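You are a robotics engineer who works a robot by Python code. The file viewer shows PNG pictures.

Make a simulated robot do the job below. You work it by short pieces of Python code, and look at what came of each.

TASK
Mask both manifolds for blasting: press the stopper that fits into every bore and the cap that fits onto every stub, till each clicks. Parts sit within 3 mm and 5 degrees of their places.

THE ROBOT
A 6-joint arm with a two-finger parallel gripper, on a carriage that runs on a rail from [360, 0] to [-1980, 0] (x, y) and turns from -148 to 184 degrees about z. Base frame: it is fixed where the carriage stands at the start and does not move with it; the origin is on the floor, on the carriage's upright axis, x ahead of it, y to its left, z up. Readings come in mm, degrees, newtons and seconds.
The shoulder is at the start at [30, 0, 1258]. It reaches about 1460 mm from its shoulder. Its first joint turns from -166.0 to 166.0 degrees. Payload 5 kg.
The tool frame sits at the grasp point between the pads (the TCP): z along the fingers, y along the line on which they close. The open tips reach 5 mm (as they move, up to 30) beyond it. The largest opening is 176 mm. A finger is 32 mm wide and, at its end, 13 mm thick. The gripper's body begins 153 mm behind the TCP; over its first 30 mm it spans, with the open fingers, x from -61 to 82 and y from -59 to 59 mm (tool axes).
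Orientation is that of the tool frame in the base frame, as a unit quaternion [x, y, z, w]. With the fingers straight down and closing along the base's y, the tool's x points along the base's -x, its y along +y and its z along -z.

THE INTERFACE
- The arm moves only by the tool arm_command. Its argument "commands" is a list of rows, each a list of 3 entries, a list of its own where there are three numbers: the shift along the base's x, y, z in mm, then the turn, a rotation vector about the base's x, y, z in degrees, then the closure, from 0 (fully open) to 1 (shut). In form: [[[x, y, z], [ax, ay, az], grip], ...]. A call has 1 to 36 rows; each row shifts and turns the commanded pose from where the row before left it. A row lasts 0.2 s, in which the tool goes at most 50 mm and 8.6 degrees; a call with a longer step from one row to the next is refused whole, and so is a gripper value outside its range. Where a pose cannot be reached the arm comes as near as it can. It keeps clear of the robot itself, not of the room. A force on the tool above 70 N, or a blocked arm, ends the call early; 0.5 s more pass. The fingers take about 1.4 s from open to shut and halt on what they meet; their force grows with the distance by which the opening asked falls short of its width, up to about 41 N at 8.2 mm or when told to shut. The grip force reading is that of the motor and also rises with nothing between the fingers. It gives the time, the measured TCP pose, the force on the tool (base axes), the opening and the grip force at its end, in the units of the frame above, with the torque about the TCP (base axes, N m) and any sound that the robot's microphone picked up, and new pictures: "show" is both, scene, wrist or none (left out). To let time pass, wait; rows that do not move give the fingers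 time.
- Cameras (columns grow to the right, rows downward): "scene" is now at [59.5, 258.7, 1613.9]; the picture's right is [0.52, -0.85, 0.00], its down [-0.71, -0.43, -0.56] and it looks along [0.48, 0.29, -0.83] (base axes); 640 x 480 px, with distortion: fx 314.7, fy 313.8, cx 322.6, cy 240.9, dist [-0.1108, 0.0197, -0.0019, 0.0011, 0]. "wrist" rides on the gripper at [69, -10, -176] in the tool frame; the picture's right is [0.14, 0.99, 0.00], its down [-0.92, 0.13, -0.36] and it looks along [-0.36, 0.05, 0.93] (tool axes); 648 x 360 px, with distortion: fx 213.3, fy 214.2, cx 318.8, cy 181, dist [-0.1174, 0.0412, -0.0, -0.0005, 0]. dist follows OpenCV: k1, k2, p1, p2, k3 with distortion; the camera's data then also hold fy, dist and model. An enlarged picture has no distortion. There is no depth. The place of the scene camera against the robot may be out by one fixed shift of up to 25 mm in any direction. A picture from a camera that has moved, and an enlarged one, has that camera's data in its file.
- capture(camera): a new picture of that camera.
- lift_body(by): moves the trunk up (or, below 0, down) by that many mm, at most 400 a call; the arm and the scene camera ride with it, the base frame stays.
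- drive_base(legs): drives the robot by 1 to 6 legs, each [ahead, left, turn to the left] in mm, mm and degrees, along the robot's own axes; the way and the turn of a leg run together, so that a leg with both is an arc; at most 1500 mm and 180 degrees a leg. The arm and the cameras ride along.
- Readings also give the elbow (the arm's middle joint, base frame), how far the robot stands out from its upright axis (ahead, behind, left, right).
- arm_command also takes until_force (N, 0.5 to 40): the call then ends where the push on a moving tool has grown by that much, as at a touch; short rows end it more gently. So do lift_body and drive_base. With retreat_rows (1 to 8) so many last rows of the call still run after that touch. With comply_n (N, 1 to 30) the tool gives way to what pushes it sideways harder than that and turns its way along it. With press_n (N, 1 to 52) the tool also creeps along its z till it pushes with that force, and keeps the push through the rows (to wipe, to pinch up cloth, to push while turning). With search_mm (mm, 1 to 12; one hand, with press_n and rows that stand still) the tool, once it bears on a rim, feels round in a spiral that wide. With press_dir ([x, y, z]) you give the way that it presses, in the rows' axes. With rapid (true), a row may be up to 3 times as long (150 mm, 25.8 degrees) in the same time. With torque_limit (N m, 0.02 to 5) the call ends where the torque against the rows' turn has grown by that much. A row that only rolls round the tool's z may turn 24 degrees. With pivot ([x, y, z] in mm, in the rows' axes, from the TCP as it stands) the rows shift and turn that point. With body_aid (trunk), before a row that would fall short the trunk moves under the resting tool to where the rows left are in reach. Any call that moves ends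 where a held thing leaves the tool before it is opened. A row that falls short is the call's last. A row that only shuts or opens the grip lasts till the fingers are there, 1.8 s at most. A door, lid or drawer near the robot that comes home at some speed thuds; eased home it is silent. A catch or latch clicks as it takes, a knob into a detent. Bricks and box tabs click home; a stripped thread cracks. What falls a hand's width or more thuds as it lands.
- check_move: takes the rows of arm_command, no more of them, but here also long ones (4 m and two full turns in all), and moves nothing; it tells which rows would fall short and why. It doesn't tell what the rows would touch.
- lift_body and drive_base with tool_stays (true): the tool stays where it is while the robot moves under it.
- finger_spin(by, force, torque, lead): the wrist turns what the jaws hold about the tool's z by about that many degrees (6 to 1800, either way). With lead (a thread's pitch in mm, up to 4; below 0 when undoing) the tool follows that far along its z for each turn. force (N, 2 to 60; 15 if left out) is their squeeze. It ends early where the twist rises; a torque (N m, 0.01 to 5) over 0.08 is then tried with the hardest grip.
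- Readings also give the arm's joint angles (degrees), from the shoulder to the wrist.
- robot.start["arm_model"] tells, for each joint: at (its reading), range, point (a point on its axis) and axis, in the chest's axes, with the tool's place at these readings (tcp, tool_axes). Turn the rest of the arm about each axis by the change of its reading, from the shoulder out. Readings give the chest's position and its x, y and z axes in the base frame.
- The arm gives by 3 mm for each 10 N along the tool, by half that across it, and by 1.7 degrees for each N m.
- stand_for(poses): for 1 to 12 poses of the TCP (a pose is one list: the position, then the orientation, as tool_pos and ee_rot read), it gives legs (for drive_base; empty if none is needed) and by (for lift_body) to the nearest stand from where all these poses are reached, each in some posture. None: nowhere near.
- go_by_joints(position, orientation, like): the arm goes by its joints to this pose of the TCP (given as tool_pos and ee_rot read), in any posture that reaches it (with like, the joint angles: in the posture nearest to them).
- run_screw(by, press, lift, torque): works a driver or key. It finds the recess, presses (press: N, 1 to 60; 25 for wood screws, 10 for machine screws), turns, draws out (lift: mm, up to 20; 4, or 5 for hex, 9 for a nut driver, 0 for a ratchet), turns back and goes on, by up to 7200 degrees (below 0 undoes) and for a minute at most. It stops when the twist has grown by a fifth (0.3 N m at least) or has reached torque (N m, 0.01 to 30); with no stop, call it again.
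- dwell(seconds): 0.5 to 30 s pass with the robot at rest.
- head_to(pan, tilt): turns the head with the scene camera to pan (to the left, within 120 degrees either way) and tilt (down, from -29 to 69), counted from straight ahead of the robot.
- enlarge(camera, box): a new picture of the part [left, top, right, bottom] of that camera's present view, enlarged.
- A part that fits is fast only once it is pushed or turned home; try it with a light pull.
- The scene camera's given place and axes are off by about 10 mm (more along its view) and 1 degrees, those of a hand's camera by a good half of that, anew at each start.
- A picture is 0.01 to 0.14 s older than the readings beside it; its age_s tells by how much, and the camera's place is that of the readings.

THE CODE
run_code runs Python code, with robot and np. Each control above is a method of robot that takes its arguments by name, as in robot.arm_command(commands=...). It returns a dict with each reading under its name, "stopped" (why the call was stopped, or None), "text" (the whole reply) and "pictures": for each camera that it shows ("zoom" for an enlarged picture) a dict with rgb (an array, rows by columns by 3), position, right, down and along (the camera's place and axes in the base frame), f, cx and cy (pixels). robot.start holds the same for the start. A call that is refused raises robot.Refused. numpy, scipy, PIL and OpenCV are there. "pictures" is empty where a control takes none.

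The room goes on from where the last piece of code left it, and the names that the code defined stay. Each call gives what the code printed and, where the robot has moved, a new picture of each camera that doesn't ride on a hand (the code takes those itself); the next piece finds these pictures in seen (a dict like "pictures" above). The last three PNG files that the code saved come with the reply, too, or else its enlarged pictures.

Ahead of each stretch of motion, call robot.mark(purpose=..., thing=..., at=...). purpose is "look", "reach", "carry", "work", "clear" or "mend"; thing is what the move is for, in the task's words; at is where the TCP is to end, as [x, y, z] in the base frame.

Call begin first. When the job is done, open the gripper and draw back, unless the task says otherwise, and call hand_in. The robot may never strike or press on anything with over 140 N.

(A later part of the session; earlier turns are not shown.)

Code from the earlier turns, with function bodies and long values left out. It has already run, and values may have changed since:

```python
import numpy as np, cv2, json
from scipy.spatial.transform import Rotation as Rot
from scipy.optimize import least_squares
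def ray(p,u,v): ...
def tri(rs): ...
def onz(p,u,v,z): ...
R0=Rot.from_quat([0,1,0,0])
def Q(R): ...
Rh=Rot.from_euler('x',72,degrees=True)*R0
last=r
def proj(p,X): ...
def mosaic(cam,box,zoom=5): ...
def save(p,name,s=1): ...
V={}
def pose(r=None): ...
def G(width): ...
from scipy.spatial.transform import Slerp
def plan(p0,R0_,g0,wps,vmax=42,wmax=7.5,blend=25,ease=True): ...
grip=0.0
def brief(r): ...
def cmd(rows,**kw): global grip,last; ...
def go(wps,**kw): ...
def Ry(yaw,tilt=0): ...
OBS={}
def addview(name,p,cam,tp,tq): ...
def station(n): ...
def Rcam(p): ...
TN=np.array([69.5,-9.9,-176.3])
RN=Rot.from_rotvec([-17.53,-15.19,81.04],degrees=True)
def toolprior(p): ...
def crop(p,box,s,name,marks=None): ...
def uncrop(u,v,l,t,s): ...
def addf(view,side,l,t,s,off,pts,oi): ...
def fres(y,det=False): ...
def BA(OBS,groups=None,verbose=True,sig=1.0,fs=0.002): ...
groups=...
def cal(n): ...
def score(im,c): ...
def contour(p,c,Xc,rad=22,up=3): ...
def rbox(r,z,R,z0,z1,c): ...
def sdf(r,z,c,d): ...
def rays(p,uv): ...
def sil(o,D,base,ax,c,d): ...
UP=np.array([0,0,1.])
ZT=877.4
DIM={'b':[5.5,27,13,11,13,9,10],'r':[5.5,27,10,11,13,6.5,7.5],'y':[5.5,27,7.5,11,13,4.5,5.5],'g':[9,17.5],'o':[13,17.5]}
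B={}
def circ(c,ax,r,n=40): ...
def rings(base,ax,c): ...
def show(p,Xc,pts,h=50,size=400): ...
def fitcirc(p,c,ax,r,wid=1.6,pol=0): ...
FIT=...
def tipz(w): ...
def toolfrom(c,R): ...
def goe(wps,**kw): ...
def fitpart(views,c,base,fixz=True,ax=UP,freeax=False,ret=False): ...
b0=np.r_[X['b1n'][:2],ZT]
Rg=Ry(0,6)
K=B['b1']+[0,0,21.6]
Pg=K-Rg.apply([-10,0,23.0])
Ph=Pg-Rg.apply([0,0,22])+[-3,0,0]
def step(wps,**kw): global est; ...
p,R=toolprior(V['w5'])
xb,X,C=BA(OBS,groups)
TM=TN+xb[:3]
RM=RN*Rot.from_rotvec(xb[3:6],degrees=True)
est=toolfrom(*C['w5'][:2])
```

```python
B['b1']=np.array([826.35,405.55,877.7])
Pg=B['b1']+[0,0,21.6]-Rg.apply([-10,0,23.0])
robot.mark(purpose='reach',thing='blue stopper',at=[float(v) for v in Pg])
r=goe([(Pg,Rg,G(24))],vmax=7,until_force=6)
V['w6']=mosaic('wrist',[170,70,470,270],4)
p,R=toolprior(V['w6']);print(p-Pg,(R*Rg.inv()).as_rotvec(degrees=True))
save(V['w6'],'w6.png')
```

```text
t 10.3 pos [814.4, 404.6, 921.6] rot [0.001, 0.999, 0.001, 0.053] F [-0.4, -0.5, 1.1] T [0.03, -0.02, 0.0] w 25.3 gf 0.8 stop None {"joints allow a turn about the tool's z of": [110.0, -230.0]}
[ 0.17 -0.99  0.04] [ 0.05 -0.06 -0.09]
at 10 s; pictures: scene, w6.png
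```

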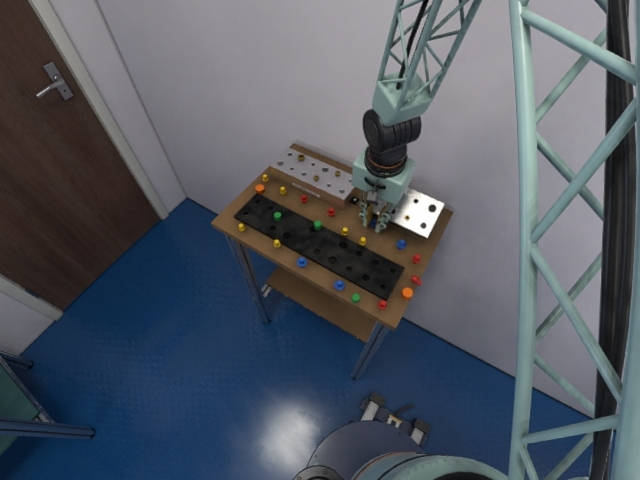

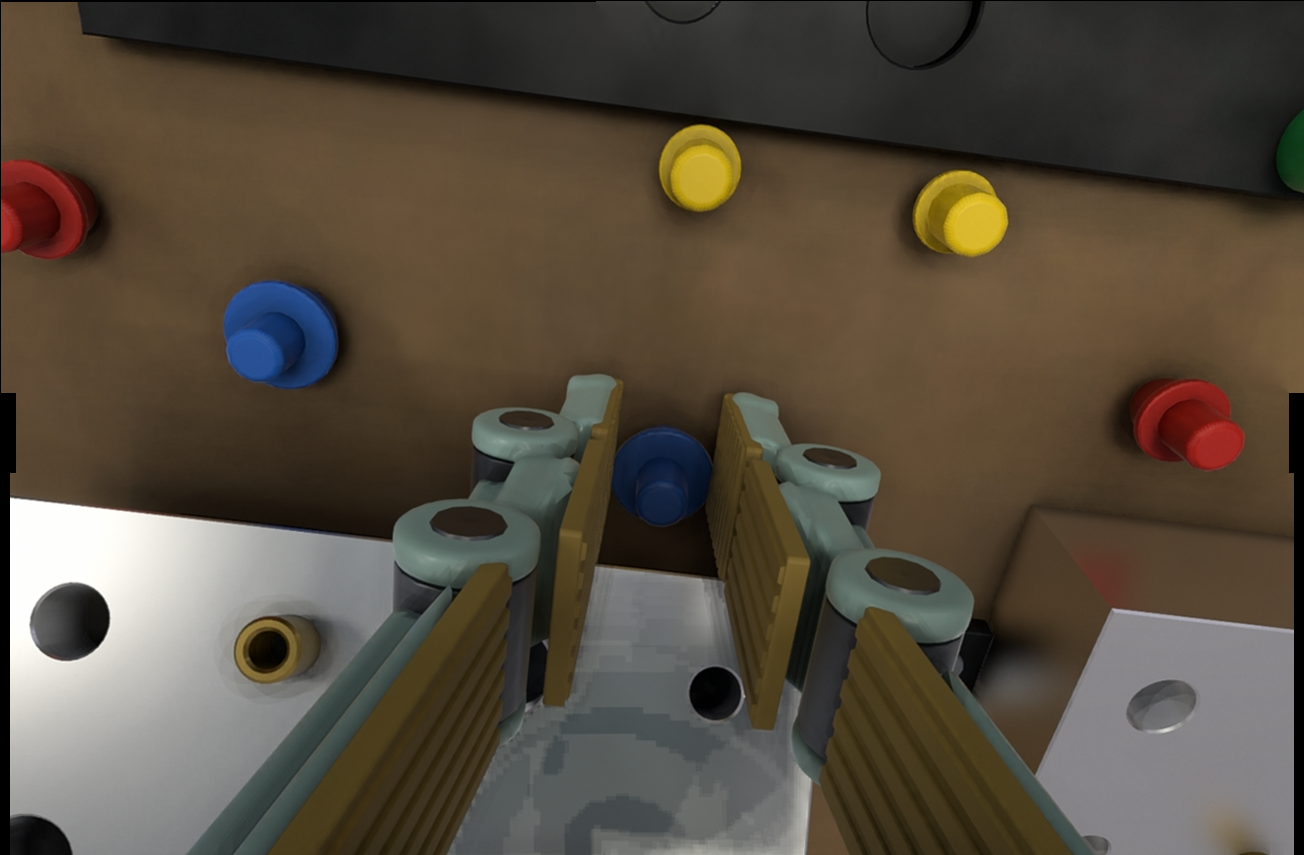

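```python
Z3=[0,0,0]
r=cmd([[Z3,Z3,G(10)],[Z3,Z3,1.0]])
V['w7']=mosaic('wrist',[270,140,378,200],6)
save(V['w7'],'w7.png',2)
p,R=toolprior(V['w7']);print(p-Pg,(R*Rg.inv()).as_rotvec(degrees=True))
```

```text
t 11.5 pos [813.4, 404.8, 922.6] rot [0.001, 0.998, -0.004, 0.055] F [-0.4, -0.8, 2.3] T [-0.02, -0.13, -0.01] w 12.9 gf 39.1 stop None {'mean force': [-0.38, -0.25, 2.12], "joints allow a turn about the tool's z of": [110.0, -230.0]}
[-0.1  -0.51  1.64] [-0.5  -0.25 -0.17]
at 12 s; pictures: scene, w7.png
```

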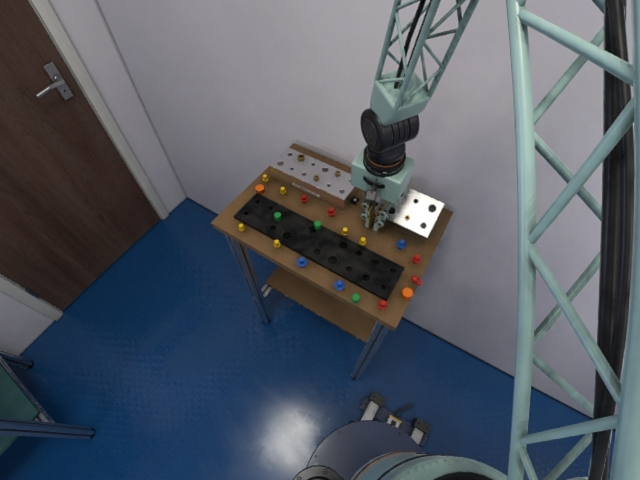

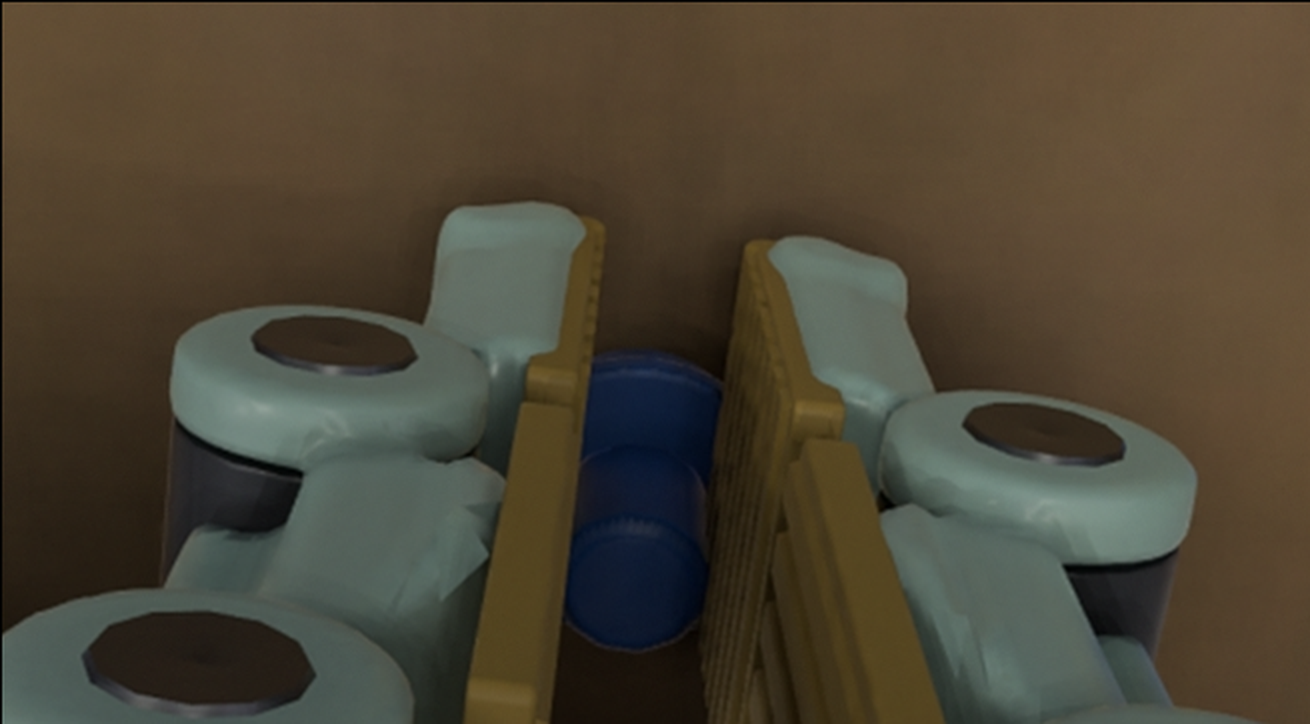

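```python
for c in 'bry': DIM[c][0]=6.5
def toolview(p):
    q=dict(p);M=RM.as_matrix();q.update(position=TM.copy(),right=M[:,0],down=M[:,1],along=M[:,2]);return q
def worldview(p,pose_=None):
    tp,R=pose_ or toolprior(p);q=dict(p);M=(R*RM).as_matrix();q.update(position=tp+R.apply(TM),right=M[:,0],down=M[:,1],along=M[:,2]);return q
def bright(p,g=0.6):
    q=dict(p);q['rgb']=(255*(p['rgb']/255.)**g).astype(np.uint8);return q
q=bright(worldview(V['w7']))
a=show(q,B['b1']+[0,0,15],None,100,700);b=show(q,B['b1']+[0,0,15],rings(B['b1'],UP,'b'),100,700)
save(np.hstack([a,b]),'o.png')
def sceneview(p):
    q=dict(p);c=cal('s4');q.update({k:c[k] for k in('position','right','down','along')});return q
V['s7']=mosaic('scene',[330,180,436,260],6)
q=bright(sceneview(V['s7']))
save(np.hstack([show(q,B['b1']+[0,0,15],None,90,700),show(q,B['b1']+[0,0,15],rings(B['b1'],UP,'b'),90,700)]),'o2.png')
```

```text
at 12 s; pictures: o.png, o2.png
```

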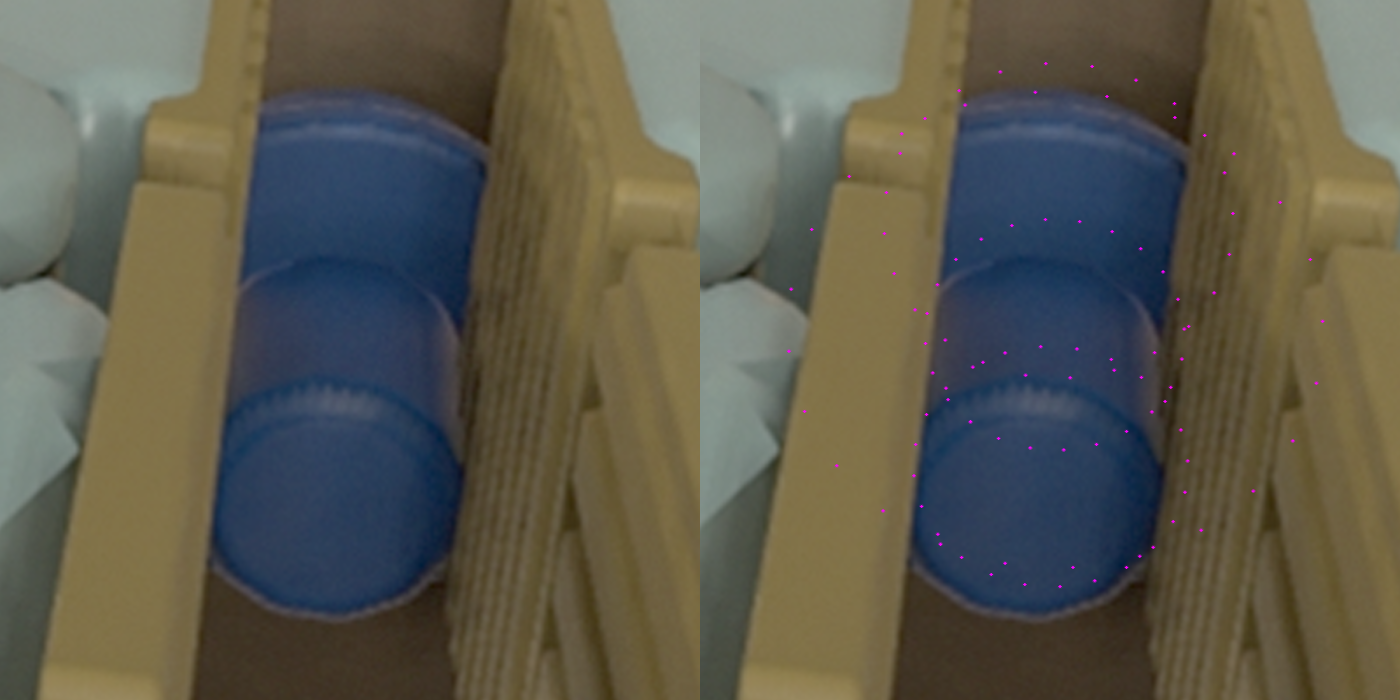

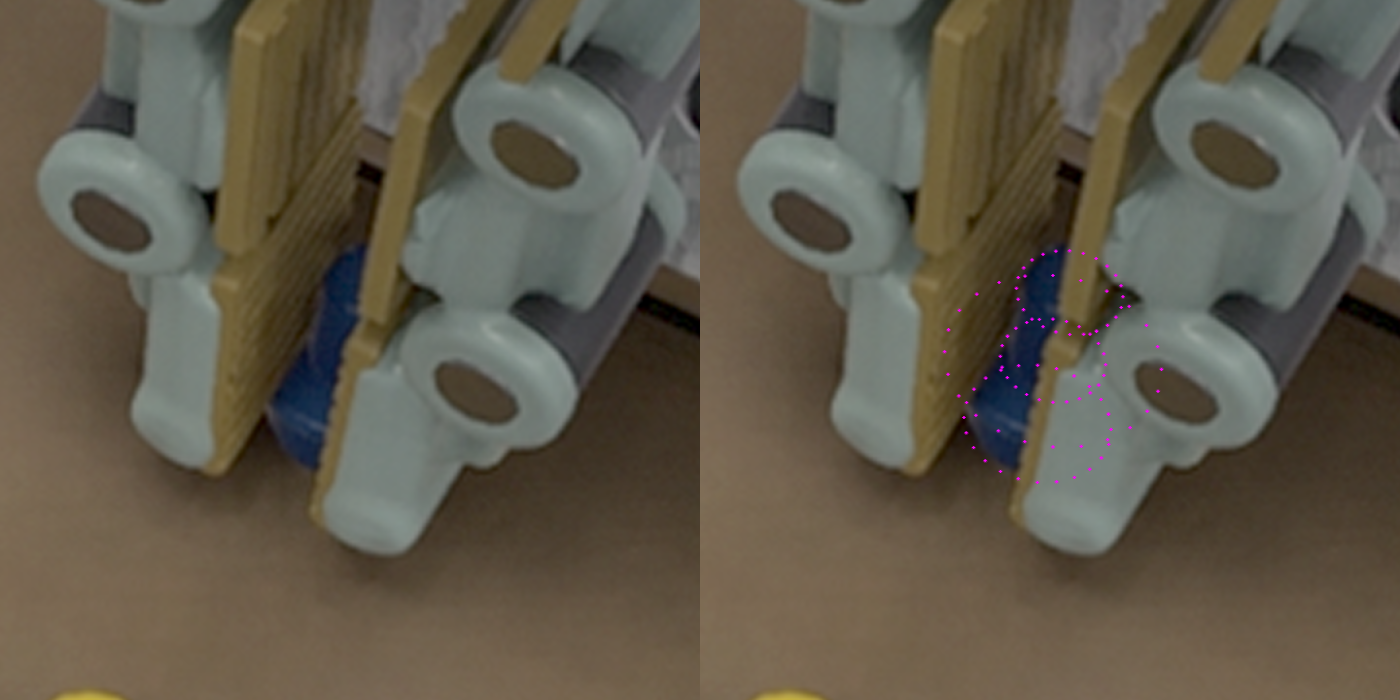

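```python
from scipy.ndimage import map_coordinates
def silpts(p,base,ax,c,ys):
    """front and rear outline points of the model, in planes of given lateral offset"""
    pass
def inhand(p,c,base,ax,gw,zs=0.7,ts=4.0,name=None,ylim=None):
    q=toolview(p);uv=contour(q,c,base+ax*16,rad=26,up=2)
    D=rays(q,uv)
    # keep outline points that lie in the open gap, away from the pads
    def yat(xp): return TM[1]+D[:,1]*(xp-TM[0])/D[:,0]
    def yz(zp): return TM[1]+D[:,1]*(zp-TM[2])/D[:,2]
    h=gw/2-1.3
    keep=(yat(16)>-h)&(yz(30)<h)&(yz(30)>-h-3.5)
    keep&=np.abs(sil(TM,D,base,ax,c,DIM[c]))<3.5
    D=D[keep];uv=uv[keep]
    def un(y):
        v=Rot.from_euler('yx',y[3:5],degrees=True).apply(ax);return base+y[:3]+(ax-v)*20,v
    def f(y):
        b,v=un(y);return np.r_[sil(TM,D,b,v,c,DIM[c])/0.25/np.sqrt(max(len(D),1)/8),y[0]/3,(b+v*20)[1]/0.3,y[2]/zs,y[3]/ts,y[4]/0.7]
    y=np.zeros(5)
    for fsn in (4,1): s=least_squares(f,y,loss='soft_l1',f_scale=fsn);y=s.x
    b,v=un(y)
    print('inhand d',y,'n',len(D),'med',np.median(np.abs(sil(TM,D,b,v,c,DIM[c]))).round(2),'base',b,'tilt',np.degrees(np.arctan2(v[0],-v[2])).round(1))
    if name:
        qq=bright(q);h_=int(100*p['f']/1280)
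        save(np.hstack([show(qq,b+v*15,None,h_,450),show(qq,b+v*15,rings(b,v,c),h_,450)]),name)
    return b,v
p6,R6=toolprior(V['w6'])
b0=R6.inv().apply(B['b1']-p6);v0=R6.inv().apply(UP);print(b0,v0)
b6,v6=inhand(V['w6'],'b',b0,v0,25.3,name='o.png')
b7,v7=inhand(V['w7'],'b',b6,v6,12.9,name='o2.png')
```

```text
[-7.53  0.97 44.51] [-0.11  0.   -0.99]
inhand d [-0.5  -0.85  0.52 -0.84 -0.19] n 60 med 0.14 base [-8.32  0.18 45.05] tilt -5.2
inhand d [-0.72 -0.2   0.08 -1.36 -0.08] n 22 med 0.11 base [-9.52  0.01 45.17] tilt -3.9
at 12 s; pictures: o.png, o2.png
```

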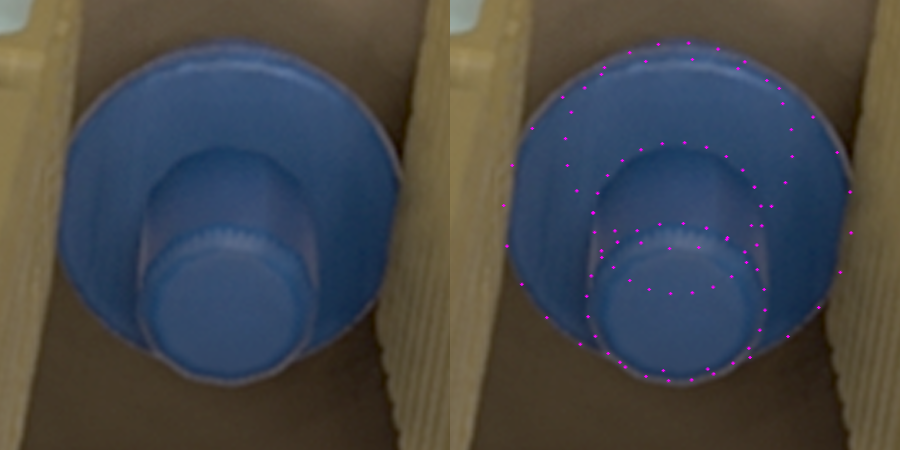

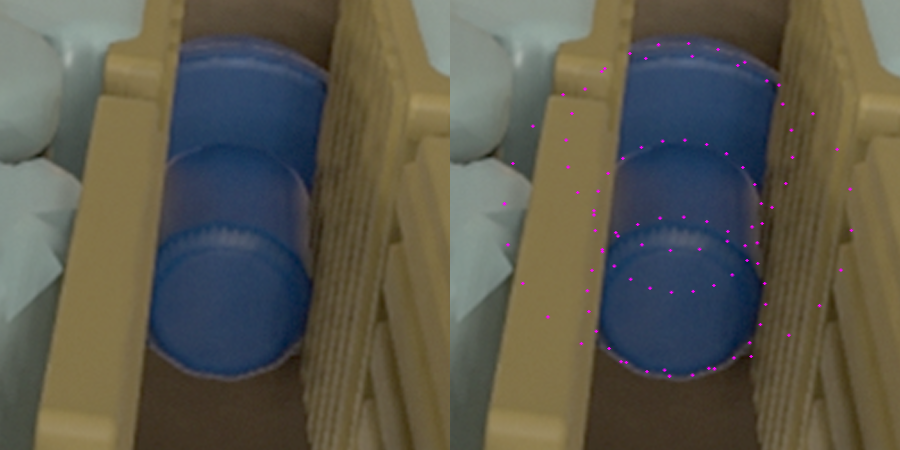

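```python
TILT=34.7
NN=np.array([-np.sin(np.radians(TILT)),0,np.cos(np.radians(TILT))]);NU=np.array([NN[2],0,-NN[0]])
H={}
def sethole():
    for k,c in FIT.items():
        ax=UP if k[0]=='M' else NN
        H[k]=X[k]-(ax*12.6 if c in 'go' else 0)
sethole()
for k in H: print(k,FIT[k],H[k])
DONE={}
def boxd(P,c,A,h):
    q=np.abs((P-c)@A.T)-h;return np.linalg.norm(np.maximum(q,0),axis=1)+np.minimum(q.max(1),0)
def partd(P,base,ax,c):
    Q_=P-base;z=Q_@ax;r=np.sqrt(np.maximum((Q_*Q_).sum(1)-z*z,0));return sdf(r,z,c,DIM[c])
AX={k:UP for k in B}
def obstacles(P,skip=()):
    o={'table':boxd(P,np.array([792,519,ZT-15]),np.eye(3),np.array([213,300,15])),'mat':boxd(P,np.array([684,520,882.4]),np.eye(3),np.array([55,250,5])),
       'M1':boxd(P,np.array([879.2,644,902]),np.eye(3),np.array([51.7,135,24.6])),
       'M2':boxd(P,np.array([876.3,349.3,953.8])-NN*22,np.array([NU,[0,1,0],NN]),np.array([51.8,96,22])),'wall':1005-P[:,0]}
    for k,c in FIT.items():
        if c in 'go' and k not in DONE:
            ax=UP if k[0]=='M' else NN;Q_=P-H[k];z=Q_@ax;o['stub'+k]=rbox(np.sqrt(np.maximum((Q_*Q_).sum(1)-z*z,0)),z,7 if c=='g' else 10.3,0,13,0.3)
    for k in B: o[k]=partd(P,B[k],AX[k],k[0])
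    return {k:v.min() for k,v in o.items() if k not in skip}
def handpts(w):
    tz=tipz(min(w,170));P=[]
    for sgn in(-1,1):
        for z,y1,hx in [(0,12,16),(4,13,16.3),(10,13.5,16.3),(20,14,16),(30,16,16),(37,25,18),(45,29,18),(55,27,18),(70,22,16),(85,28,18),(95,33,18),(110,32,18)]:
            for xx in np.linspace(-hx,hx,9):
                for yy in np.linspace(0,y1,4): P.append([xx,sgn*(w/2+yy),tz-z])
    for xx in(-61,0,82):
        for yy in(-70,0,70):
            for zz in(-153,-200,-260): P.append([xx,yy,zz])
    P+=[[105,-10,-176],[105,-10,-210]]
    return np.array(P)
def clear(rows,start=None,held=None,skip=(),w=None,g0=None,skip_held=()):
    p,R=start or est;g=grip if g0 is None else g0;best={}
    for i,(dp,dr,g1) in enumerate(rows):
        n=max(1,int(np.linalg.norm(dp)/4),int(np.linalg.norm(dr)))
        for j in range(1,n+1):
            pp=p+np.array(dp)*j/n;RR=Rot.from_rotvec(np.array(dr)*j/n,degrees=True)*R
            ww=w or (176*(1-(g+(g1-g)*j/n))+1.3)
            for nm,P,sk in [('hand',handpts(ww),skip)]+([('held',rings(held[0],held[1],held[2]),tuple(skip)+tuple(skip_held))] if held else []):
                for k,v in obstacles(pp+RR.apply(P),sk).items():
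                    if v<best.get((nm,k),(1e9,))[0]: best[nm,k]=(round(float(v),1),i)
        p,R,g=pp,RR,g1
    return sorted(best.items(),key=lambda t:t[1][0])[:6]
B['rL']=np.array([705,248,884.]);AX['rL']=np.array([0,-0.97,0.25]);
est=toolprior(V['w7'])
hb=np.array([-8.95,0,45.2]);hv=np.array([-np.sin(np.radians(5.5)),0,-np.cos(np.radians(5.5))])
Ri=Ry(0,TILT+5.5);print(Ri.apply(hv),NN)
def at(k,h,Ri,hb): return H[k]+(UP if k[0]=='M' else NN)*h-Ri.apply(hb)
wps=[(est[0]+[-17,0,5],Ry(0,7),1.),([785,392,965],Ry(0,24),1.),(at('Nf2',25,Ri,hb),Ri,1.),(at('Nf2',4,Ri,hb),Ri,1.)]
rows=plan(*est,1.,wps,vmax=25,wmax=7,blend=10)
print(len(rows),clear(rows,held=(hb,hv,'b'),skip=('b1',),w=13));print(robot.check_move(commands=rows)['text'])
```

```text
Mf1 b [854.14 757.25 926.53]
Mf2 y [854.12 712.34 926.54]
Mf3 r [854.16 667.43 926.53]
Mf4 g [853.31 622.07 926.59]
Mf5 y [853.93 577.32 926.53]
Mf6 r [853.86 532.13 926.54]
Mb1 r [906.11 757.13 926.52]
Mb2 o [904.61 711.34 927.17]
Mb3 y [906.1  667.32 926.52]
Mb4 b [905.84 622.23 926.53]
Mb5 g [905.29 577.11 926.6 ]
Mb6 y [905.86 532.13 926.55]
Nf1 y [854.78 421.46 938.92]
Nf2 b [854.9  373.33 938.92]
Nf3 g [854.9  325.3  938.56]
Nf4 r [854.72 277.4  938.91]
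Nb1 o [898.44 421.34 967.4 ]
Nb2 r [897.65 373.5  968.64]
Nb3 y [897.43 325.31 968.63]
Nb4 b [897.4  277.18 968.63]
[-0.57  0.    0.82] [-0.57  0.    0.82]
8 [(('held', 'table'), (3.3, 0)), (('held', 'M2'), (4.2, 7)), (('hand', 'M2'), (9.8, 0)), (('hand', 'table'), (16.7, 0)), (('hand', 'stubNf3'), (24.0, 7)), (('held', 'stubNf3'), (28.1, 7))]
would fall short: row 6 (row 6: joint 6 at its end (1 is at the shoulder); short by 13.0 mm and 7.0 degrees; another posture of the arm reaches the last pose; with body_aid the robot looks for a place from which the rows are in reach)
at 12 s; pictures: scene
```

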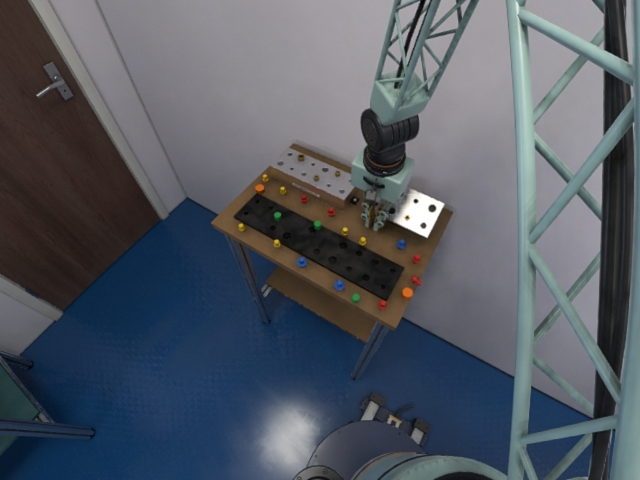

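```python
AM=robot.start['arm_model'];JI=[0,1,3,4,5,6]
at0=np.array(AM['at']);JP=np.array(AM['point']);JA=np.array(AM['axis']);JR=np.array(AM['range'])
chest=np.array([230.5,0,1258.])
def FK(q,ch=None):
    p=np.array(AM['tcp'],float);R=Rot.from_matrix(np.array(AM['tool_axes']).T)
    for i,j in reversed(list(enumerate(JI))):
        Rj=Rot.from_rotvec(JA[j]/np.linalg.norm(JA[j])*(q[i]-at0[j]),degrees=True);p=JP[j]+Rj.apply(p-JP[j]);R=Rj*R
    return p+(chest if ch is None else ch),R
def IK(p,R,q0,ch=None):
    def f(q):
        a,b=FK(q,ch);return np.r_[a-p,(b*R.inv()).as_rotvec()*300,(q-q0)*1e-3]
    return least_squares(f,q0).x
def qnow(): return np.array(last['joint angles'])[JI]
print(qnow(),FK(qnow())[0],last['tool_pos'])
def track(p0,R0_,q,p1,R1,ch=None,n=12):
    sl=Slerp([0,1],Rot.concatenate([R0_,R1]));Qs=[]
    for t in np.linspace(0,1,n+1)[1:]: q=IK(p0+(p1-p0)*t,sl(t),q,ch);Qs.append(q)
    return np.array(Qs)
for dz in (0,-120,-220):
    ch=chest+[0,0,dz];q=IK(*est,qnow(),ch);print('dz',dz,q)
    for k,tl in [('Nf2',40.2),('Nf1',34.7),('Nb1',34.7),('Nf4',34.7),('Nb4',34.7)]:
        Qs=track(*est,q,at(k,0,Ry(0,tl),np.array([0,0,44])),Ry(0,tl),ch);print('  ',k,Qs[-1],'min pitch',np.abs(Qs[:,4]).min().round())
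    for P in ([906,757,970],[609,274,921],[671,234,910]): print('  ',P,track(*est,q,np.array(P,float),R0,ch)[-1])
    Qs=track(*est,q,np.array([700,205,905.]),Rh,ch);print('   lying',Qs[::2])
```

```text
[-38.2  44.2 119.6 -20.3  12.4  58.1] [814.87 404.64 922.01] [813.4, 404.8, 922.6]
dz 0 [-38.28  44.11 119.71 -20.43  12.33  58.24]
   Nf2 [ -46.75   43.48  138.   -134.5    41.23  181.65] min pitch 9.0
   Nf1 [ -47.98   41.96  131.35 -123.79   30.59  170.23] min pitch 10.0
   Nb1 [ -44.86   39.96  127.56 -118.34   27.14  160.5 ] min pitch 10.0
   Nf4 [ -36.15   40.68  143.25 -146.9    37.94  183.78] min pitch 9.0
   Nb4 [ -33.27   37.56  138.96 -143.72   31.85  176.39] min pitch 9.0
   [906, 757, 970] [-49.55  60.28  65.39  -0.01  54.32  49.55]
   [609, 274, 921] [ -38.16   40.02  146.51 -180.      6.54  218.16]
   [671, 234, 910] [ -29.67   41.4   142.94 -180.      4.35  209.68]
   lying [[ -34.93   43.18  124.4    15.08    4.65   20.11]
 [ -27.09   43.26  132.39  121.08   15.67  -93.37]
 [ -17.93   46.06  138.15  121.55   31.99 -104.56]
 [  -8.02   51.28  141.27  114.38   45.85 -111.06]
 [   1.74   58.02  141.56  103.83   56.33 -115.56]
 [  10.46   65.3   139.31   91.67   64.15 -117.63]]
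dz -120 [-38.28  34.13 118.39 -10.89  23.25  48.27]
   Nf2 [ -46.75   30.27  137.18 -119.49   32.69  162.97] min pitch 15.0
   Nf1 [ -47.98   30.24  130.03 -100.87   25.51  144.39] min pitch 17.0
   Nb1 [-44.86  29.13 125.57 -91.96  23.69 131.42] min pitch 18.0
   Nf4 [ -36.15   26.39  141.7  -129.84   25.94  163.84] min pitch 13.0
   Nb4 [ -33.27   24.62  136.66 -120.94   21.36  151.11] min pitch 14.0
   [906, 757, 970] [-49.55  54.61  62.51  -0.01  62.87  49.55]
   [609, 274, 921] [-38.18  24.85 144.71  -0.02  10.44  38.2 ]
   [671, 234, 910] [-29.69  27.13 141.58  -0.02  11.29  29.71]
   lying [[ -34.93   32.57  123.1     4.27   16.44   31.05]
 [ -27.1    31.22  131.42   70.74   14.18  -41.5 ]
 [ -17.93   32.64  137.99   98.83   27.18  -78.57]
 [  -8.02   36.94  142.41  101.19   41.77  -92.87]
 [   1.74   43.56  144.41   95.88   54.33 -101.65]
 [  10.46   51.47  144.02   87.24   64.24 -107.49]]
dz -220 [-38.28  26.88 115.15  -7.74  33.61  44.71]
   Nf2 [-46.76  20.35 133.98 -98.21  28.36 138.38] min pitch 22.0
   Nf1 [-47.99  21.64 126.61 -75.6   25.9  116.46] min pitch 24.0
   Nb1 [-44.87  21.38 121.71 -66.93  25.89 103.96] min pitch 25.0
   Nf4 [-36.15  15.88 137.77 -98.    19.83 129.48] min pitch 18.0
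   Nb4 [-33.28  15.39 132.33 -83.34  18.33 111.34] min pitch 18.0
   [906, 757, 970] [-49.55  51.2   57.32  -0.01  71.47  49.55]
   [609, 274, 921] [-38.18  13.77 140.47  -0.01  25.75  38.19]
   [671, 234, 910] [-29.69  16.58 137.79  -0.01  25.62  29.7 ]
   lying [[-34.93  24.81 119.83   2.62  27.45  32.82]
 [-27.1   22.27 128.26  39.31  21.4   -8.63]
 [-17.93  22.33 135.28  73.7   28.05 -50.32]
 [ -8.02  25.35 140.6   85.89  40.93 -72.57]
 [  1.74  31.17 143.95  86.57  54.06 -85.79]
 [ 10.46  38.99 145.23  81.94  65.31 -95.09]]
at 12 s; pictures: none, as the robot has not moved
```

```python
robot.mark(purpose='carry',thing='blue stopper',at=[float(v) for v in at('Nf2',4,Ri,hb)])
wps=[(est[0]+[-18,0,5],Ry(0,6),1.),([782,394,962],Ry(0,9),1.)]
rows=plan(*est,1.,wps,vmax=14,wmax=5,blend=8)
print(len(rows),clear(rows,held=(hb,hv,'b'),skip=('b1',),w=13))
r=cmd(rows)
r=robot.lift_body(by=-210,tool_stays=True);last=r;print(r['text'])
```

```text
6 [(('held', 'table'), (3.2, 0)), (('hand', 'M2'), (10.2, 0)), (('held', 'M2'), (14.2, 0)), (('hand', 'table'), (16.7, 0)), (('hand', 'y6'), (23.9, 3)), (('held', 'y6'), (36.2, 3))]
t 13.1 pos [781.8, 394.0, 959.8] rot [-0.001, 0.997, 0.002, 0.076] F [-0.1, 0.3, -1.0] T [-0.01, -0.02, -0.02] w 12.9 gf 39.3 stop None {"joints allow a turn about the tool's z of": [100.0, -250.0]}
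time: 15.8
tool_pos: [782.3, 394.2, 960.4]
ee_rot: [-0.001, 0.997, 0.002, 0.076]
wrist_force: [0.2, 0.1, 0.7]
torque: [0.01, 0.03, -0.02]
grip_width: 12.9
gripper_force: 38.8
joint angles: [-39.8, 26.8, 0.0, 122.2, -13.0, 24.9, 51.3]
elbow: [518.0, 214.8, 1672.2]
out of reach, approached as far as the arm can: row 1
trunk travel left (down, up): [-75.0, 275.0]
robot x, y, heading: [229.1, 0.6, 0.1]
stands out: [588.0, 2441.0, 464.0, 247.0]
chest position: [229.9, 0.0, 1111.1]
chest axes: [[1.0, 0.0014, -0.0001], [-0.0014, 1.0, 0.0], [0.0001, 0.0, 1.0]]
head pan, tilt: [31.5, 56.1]
at 16 s; pictures: scene
```

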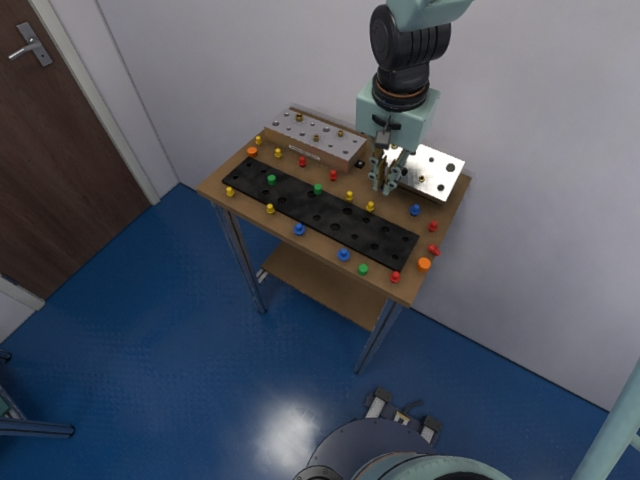

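```python
chest=np.array([230.3,0,1111.1]);est=pose()
def chk(wps,start=None):
    p,R=start or pose();rows=[]
    for P,Rn in wps:
        rows.append([[float(v) for v in np.array(P)-p],[float(v) for v in (Rn*R.inv()).as_rotvec(degrees=True)],grip]);p,R=np.array(P,float),Rn
    return robot.check_move(commands=rows)['text']
hb0=np.array([0,0,44.])
print('Nf2',chk([(at('Nf2',25,Ri,hb),Ri),(at('Nf2',-20,Ri,hb),Ri)]))
for k in H:
    Rk=Ry(0,TILT) if k[0]=='N' else R0
    print(k,chk([(at(k,40,Rk,hb0),Rk),(at(k,-18,Rk,hb0),Rk)])[:150])
for k in B:
    if k not in('rL','b1'): print(k,chk([(B[k]+[0,0,110],R0),(B[k]+[0,0,35],R0)])[:150])
print(chk([([700,180,960],Rh),([700,205,905],Rh)]))
```

```text
Nf2 would fall short: row 1, 2 (row 1: the arm would meet the robot's body; short by 38.0 mm and 29.0 degrees; the last pose is in reach with the trunk moved by 50.0 mm; with body_aid the robot looks for a place from which the rows are in reach)
Mf1 every row is in reach
Mf2 every row is in reach
Mf3 every row is in reach
Mf4 every row is in reach
Mf5 every row is in reach
Mf6 every row is in reach
Mb1 every row is in reach
Mb2 every row is in reach
Mb3 every row is in reach
Mb4 every row is in reach
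Mb5 every row is in reach
Mb6 every row is in reach
Nf1 would fall short: row 1, 2 (row 1: the arm would meet the robot's body; short by 56.0 mm and 23.0 degrees; the last pose is in reach with the trunk mo
Nf2 would fall short: row 1, 2 (row 1: the arm would meet the robot's body; short by 52.0 mm and 23.0 degrees; the last pose is in reach with the trunk mo
Nf3 would fall short: row 1, 2 (row 1: the arm would meet the robot's body; short by 78.0 mm and 23.0 degrees; another posture of the arm reaches the last
Nf4 would fall short: row 1, 2 (row 1: the arm would meet the robot's body; short by 111.0 mm and 22.0 degrees; another posture of the arm reaches the las
Nb1 would fall short: row 1, 2 (row 1: the arm would meet the robot's body; short by 95.0 mm and 23.0 degrees; the last pose is in reach with the trunk mo
Nb2 would fall short: row 1, 2 (row 1: the arm would meet the robot's body; short by 93.0 mm and 23.0 degrees; another posture of the arm reaches the last
Nb3 would fall short: row 1, 2 (row 1: the arm would meet the robot's body; short by 107.0 mm and 22.0 degrees; another posture of the arm reaches the las
Nb4 would fall short: row 1 (row 1: the arm would meet the robot's body; short by 125.0 mm and 20.0 degrees; another posture of the arm reaches the last p
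b2 every row is in reach
b3 would fall short: row 1, 2 (row 1: the arm would meet the robot's body; short by 199.0 mm and 8.0 degrees; the last pose is in reach with the trunk mo
b4 would fall short: row 1, 2 (row 1: the arm would meet the robot's body; short by 168.0 mm and 8.0 degrees; the last pose is in reach with the trunk mo
r1 every row is in reach
r2 every row is in reach
r3 every row is in reach
r4 would fall short: row 1, 2 (row 1: the arm would meet the robot's body; short by 186.0 mm and 8.0 degrees; another posture of the arm reaches the last
y1 every row is in reach
y2 every row is in reach
y3 would fall short: row 1, 2 (row 1: the arm would meet the robot's body; short by 350.0 mm and 9.0 degrees; another posture of the arm reaches the last
y4 would fall short: row 1, 2 (row 1: the arm would meet the robot's body; short by 249.0 mm and 8.0 degrees; another posture of the arm reaches the last
y5 would fall short: row 1 (row 1: the arm would meet the robot's body; short by 32.0 mm and 4.0 degrees; another posture of the arm reaches the last pos
y6 every row is in reach
g1 would fall short: row 1, 2 (row 1: the arm would meet the robot's body; short by 251.0 mm and 8.0 degrees; another posture of the arm reaches the last
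g2 would fall short: row 1, 2 (row 1: the arm would meet the robot's body; short by 132.0 mm and 8.0 degrees; another posture of the arm reaches the last
g3 would fall short: row 1, 2 (row 1: the arm would meet the robot's body; short by 183.0 mm and 8.0 degrees; the last pose is in reach with the trunk mo
o1 every row is in reach
o2 every row is in reach
every row is in reach
at 16 s; pictures: scene
```

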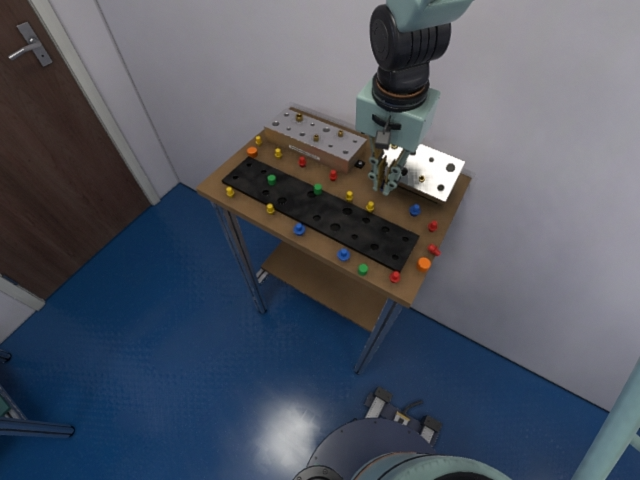

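```python
robot.mark(purpose='carry',thing='blue stopper',at=[782,394,960])
r=robot.drive_base(legs=[[0,0,45]],tool_stays=True);last=r;print(r['text'])
est=pose()
print('Nf2',chk([(at('Nf2',25,Ri,hb),Ri),(at('Nf2',-20,Ri,hb),Ri)]))
for k in H:
    Rk=Ry(0,TILT) if k[0]=='N' else R0
    print(k,chk([(at(k,40,Rk,hb0),Rk),(at(k,-18,Rk,hb0),Rk)])[:150])
for k in B:
    if k not in('rL','b1'): print(k,chk([(B[k]+[0,0,110],R0),(B[k]+[0,0,35],R0)])[:150])
print(chk([([700,180,960],Rh),([700,205,905],Rh)]))
```

```text
time: 22.6
tool_pos: [783.2, 390.9, 960.4]
ee_rot: [0.001, 0.997, 0.002, 0.079]
wrist_force: [-0.7, -0.2, 1.0]
torque: [0.01, 0.02, -0.01]
grip_width: 12.9
gripper_force: 38.9
joint angles: [7.2, 26.3, 0.0, 123.3, -13.5, 23.6, 49.8]
elbow: [510.5, 219.2, 1669.0]
trunk travel left (down, up): [-77.0, 273.0]
robot x, y, heading: [227.3, 1.3, 44.7]
stands out: [720.0, 1826.0, 1815.0, 349.0]
chest position: [229.8, -0.7, 1110.7]
chest axes: [[0.7095, 0.7047, 0.0001], [-0.7047, 0.7095, 0.0], [0.0, -0.0001, 1.0]]
head pan, tilt: [31.5, 56.1]
Nf2 every row is in reach
Mf1 every row is in reach
Mf2 every row is in reach
Mf3 every row is in reach
Mf4 every row is in reach
Mf5 every row is in reach
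Mf6 every row is in reach
Mb1 every row is in reach
Mb2 every row is in reach
Mb3 every row is in reach
Mb4 every row is in reach
Mb5 every row is in reach
Mb6 every row is in reach
Nf1 every row is in reach
Nf2 every row is in reach
Nf3 every row is in reach
Nf4 every row is in reach
Nb1 every row is in reach
Nb2 every row is in reach
Nb3 every row is in reach
Nb4 every row is in reach
b2 every row is in reach
b3 every row is in reach
b4 every row is in reach
r1 every row is in reach
r2 every row is in reach
r3 every row is in reach
r4 every row is in reach
y1 every row is in reach
y2 every row is in reach
y3 every row is in reach
y4 every row is in reach
y5 every row is in reach
y6 every row is in reach
g1 every row is in reach
g2 every row is in reach
g3 every row is in reach
o1 every row is in reach
o2 every row is in reach
every row is in reach
at 23 s; pictures: scene
```

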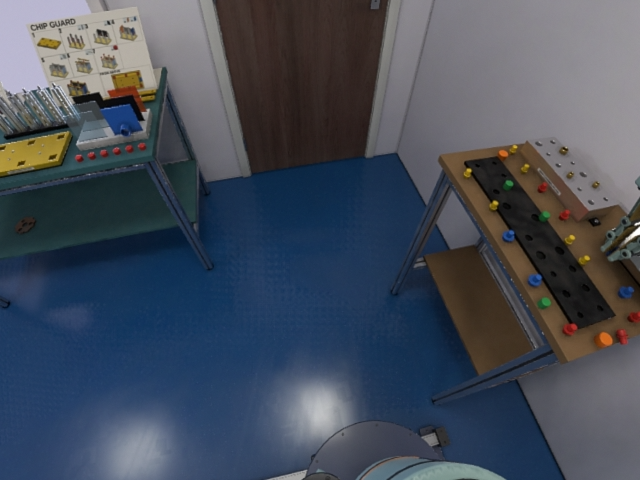

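```python
robot.mark(purpose='look',thing='manifolds',at=[783,391,960])
r=robot.head_to(pan=-21,tilt=39);last=r
est=pose()
robot.mark(purpose='carry',thing='blue stopper',at=[float(v) for v in at('Nf2',4,Ri,hb)])
wps=[(at('Nf2',24,Ri,hb),Ry(0,33),1.),(at('Nf2',5,Ri,hb),Ri,1.)]
rows=plan(*est,1.,wps,vmax=20,wmax=6,blend=10)
print(len(rows),clear(rows,held=(hb,hv,'b'),skip=('b1',),w=13));print(robot.check_move(commands=rows)['text'])
```

```text
7 [(('held', 'M2'), (5.2, 6)), (('hand', 'M2'), (19.1, 6)), (('hand', 'stubNf3'), (24.3, 6)), (('held', 'stubNf3'), (28.3, 6)), (('hand', 'y6'), (32.1, 0)), (('held', 'y6'), (40.9, 0))]
every row is in reach
at 24 s; pictures: scene
```

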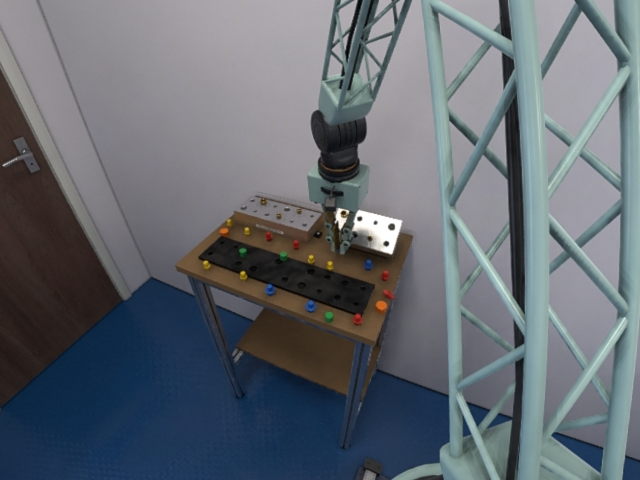

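```python
r=cmd(rows);print(r['joint angles'])
V['w8']=mosaic('wrist',[150,60,500,280],4)
p,R=toolprior(V['w8']);print(p-at('Nf2',5,Ri,hb),(R*Ri.inv()).as_rotvec(degrees=True))
save(V['w8'],'w8.png')
```

```text
t 26.4 pos [815.9, 372.4, 971.8] rot [0.001, 0.939, 0.0, 0.345] F [-0.5, 0.3, -0.3] T [0.02, -0.01, -0.03] w 12.9 gf 38.5 stop None {"joints allow a turn about the tool's z of": [10.0, -330.0]}
[-0.4, 26.8, 0.0, 138.5, -118.1, 31.4, 159.7]
[-0.56 -0.17  0.64] [ 0.02 -0.04 -0.1 ]
at 26 s; pictures: scene, w8.png
```

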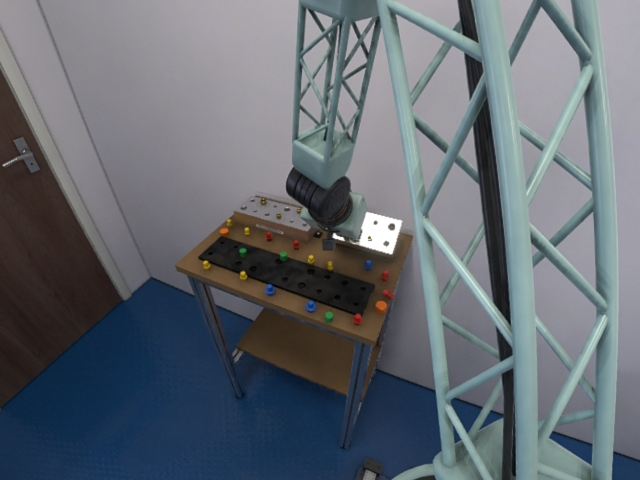

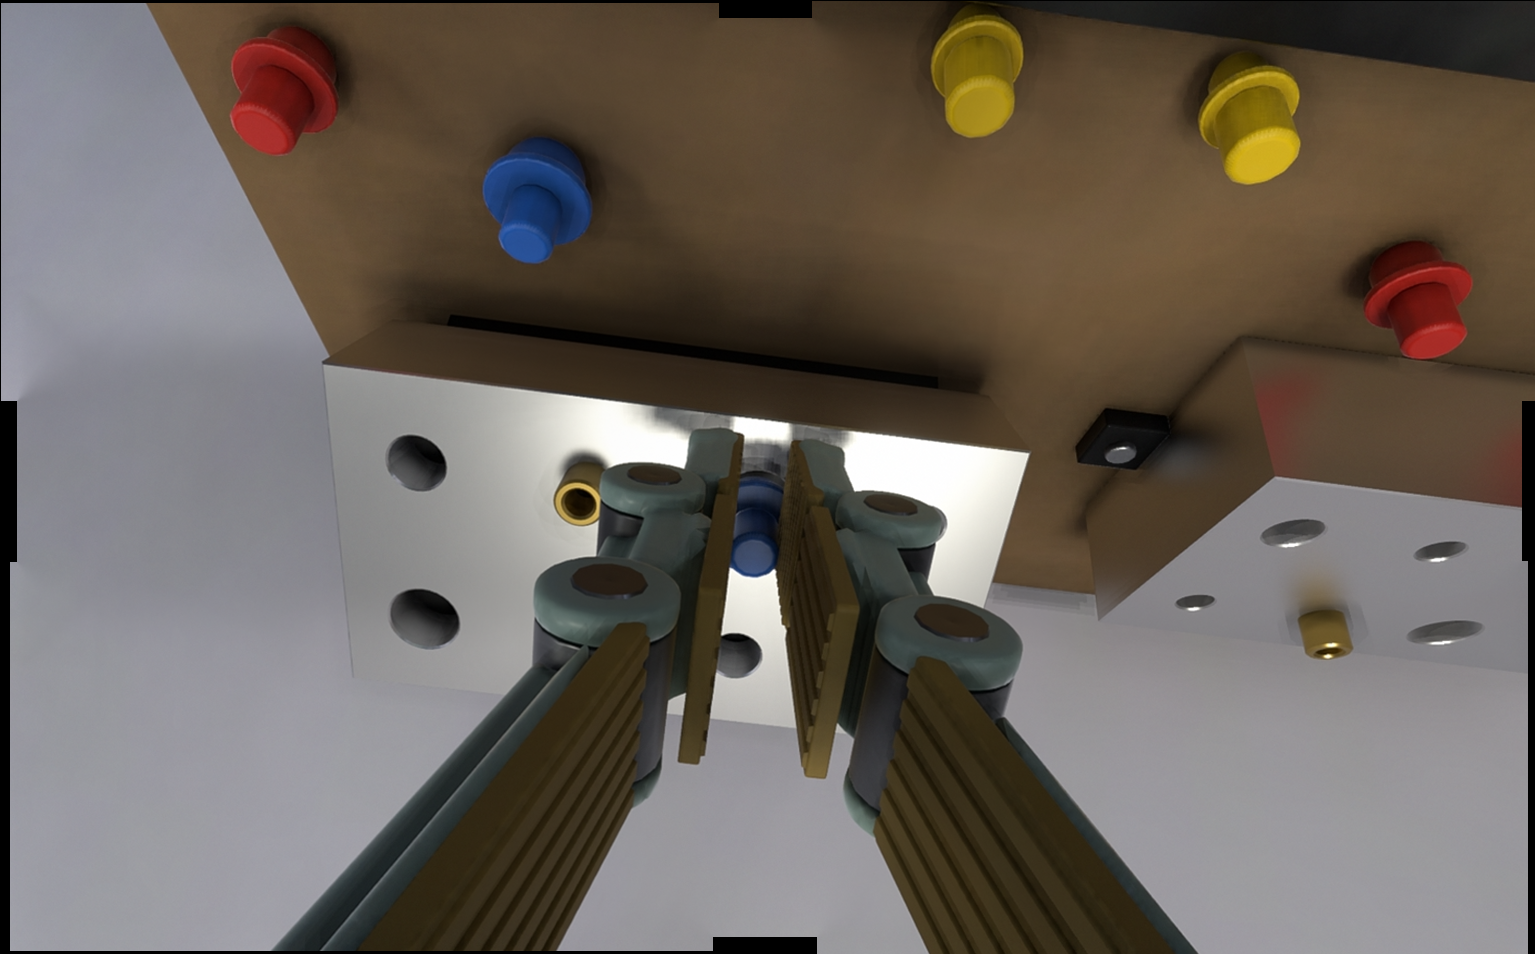

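```python
OBS['w8']={'r3':(261,129),'b2':(525,242),'y6':(979,114),'y5':(1261,160),'r2':(1433,342),'NFR':(323,363),'NFL':(1029,453),'NBR':(353,677),'Nf4':(416,462),'Nb4':(424,618),'Nf3':(578,503),'Nb2':(735,655),'MFR':(1276,477),'MBR':(1097,620),'Mf6':(1292,533),'Mf5':(1440,551),'Mb6':(1195,602),'Mb4':(1445,632),'Mb5':(1328,651)}
groups2=groups+[['r1','r2','r3','r4','b1','b1n','b2','b3','b4','y1','y2','y3','y4','y5','y6']]
xb,X,C=BA(OBS,groups2)
TM=TN+xb[:3];RM=RN*Rot.from_rotvec(xb[3:6],degrees=True)
for k in X:
    if k[0] in 'MN' or k in('r3','b2','y6','hF1','o2','g1'): print(k,X[k])
Nf=np.mean([X[k] for k in('Nf1','Nf2','Nf4')],0);Nb=np.mean([X[k] for k in('Nb2','Nb3','Nb4')],0);print(np.degrees(np.arctan2(*(Nb-Nf)[[2,0]])))
d=(X['NBL']+X['NBR']-X['NFL']-X['NFR']);print(np.degrees(np.arctan2(d[2],d[0])))
V['w8z']=mosaic('wrist',[270,140,378,200],6)
b8,v8=inhand(V['w8z'],'b',hb,hv,12.9,name='o.png')
```

```text
mount [ 2.25 -2.07 -1.96 -0.04 -0.88  0.4 ] +- [0.36 0.2  0.71 0.07 0.05 0.04] f [0.1  0.04] fing [16.01  0.68 39.75  4.98 29.78 29.77  2.67  2.46  2.08  0.33  0.   -0.31]
s0 [-16.79  -7.23   2.29  -0.65  -0.5    0.15]
s1 [-16.46  -9.62   0.82  -0.54  -0.55   0.24]
s4 [-16.89  -9.72   0.81  -0.54  -0.57   0.23]
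w0 [ 0.25  0.   -0.16 -0.02  0.04 -0.05]
w1 [ 0.12  0.42  0.22  0.05  0.01 -0.02]
w2 [ 0.21  0.02  0.09  0.02 -0.04  0.01]
w3 [ 0.    0.25  0.31 -0.11 -0.01  0.02]
w4 [-0.74  0.26  0.23  0.02  0.02 -0.01]
w5 [ 0.43 -0.52 -0.42  0.03  0.   -0.02]
w8 [-0.58 -0.64 -0.32 -0.02 -0.09  0.02]
w1 0.94 [('r3', [2.7, 0.7])]
w2 1.06 [('y6', [3.4, 2.3]), ('o1', [3.2, -0.0])]
w3 0.63 []
s1 0.66 []
w0a 1.3 [('matBR', [-0.8, 3.0]), ('b2', [0.8, 2.7])]
w0b 0.93 []
w0c 0.73 []
s0m1 0.69 []
s0m2 0.8 []
s0a 0.62 []
s0c 0.52 []
w4 0.79 []
s4 0.61 []
w5 0.78 []
w8 1.36 [('y6', [-0.3, -4.0])]
MBR [930.85 509.53 928.62]
MFL [827.43 777.91 928.66]
MFR [827.36 509.57 928.6 ]
Mb1 [905.62 756.81 928.64]
Mb2 [903.98 710.88 942.06]
Mb3 [905.63 667.03 928.63]
Mb4 [905.25 622.06 928.66]
Mb5 [904.8  576.67 941.45]
Mb6 [905.38 531.91 928.66]
Mf1 [853.65 756.86 928.65]
Mf2 [853.63 711.98 928.65]
Mf3 [853.68 667.09 928.64]
Mf4 [852.74 621.66 941.43]
Mf5 [853.41 577.06 928.62]
Mf6 [853.38 531.84 928.64]
NBL [918.62 445.03 984.18]
NBR [917.42 253.81 985.16]
NFL [833.79 444.9  926.09]
NFR [833.73 253.6  925.82]
Nb1 [890.6  421.09 980.05]
Nb2 [897.14 373.33 970.71]
Nb3 [896.93 325.15 970.74]
Nb4 [896.93 277.11 970.71]
Nf1 [854.26 421.24 941.06]
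Nf2 [854.42 373.15 941.06]
Nf3 [847.21 325.11 951.11]
Nf4 [854.22 277.28 941.01]
b2 [800.11 307.64 906.58]
g1 [691.7  650.81 906.99]
hF1 [656.04 294.28 889.4 ]
o2 [671.94 234.45 896.83]
r3 [776.88 253.4  906.61]
y6 [749.45 403.13 906.65]
34.801385358129494
34.87317373290694
inhand d [-0.29 -0.1   0.03  0.01  0.05] n 19 med 0.09 base [-9.24 -0.12 45.23] tilt -5.5
at 26 s; pictures: o.png
```

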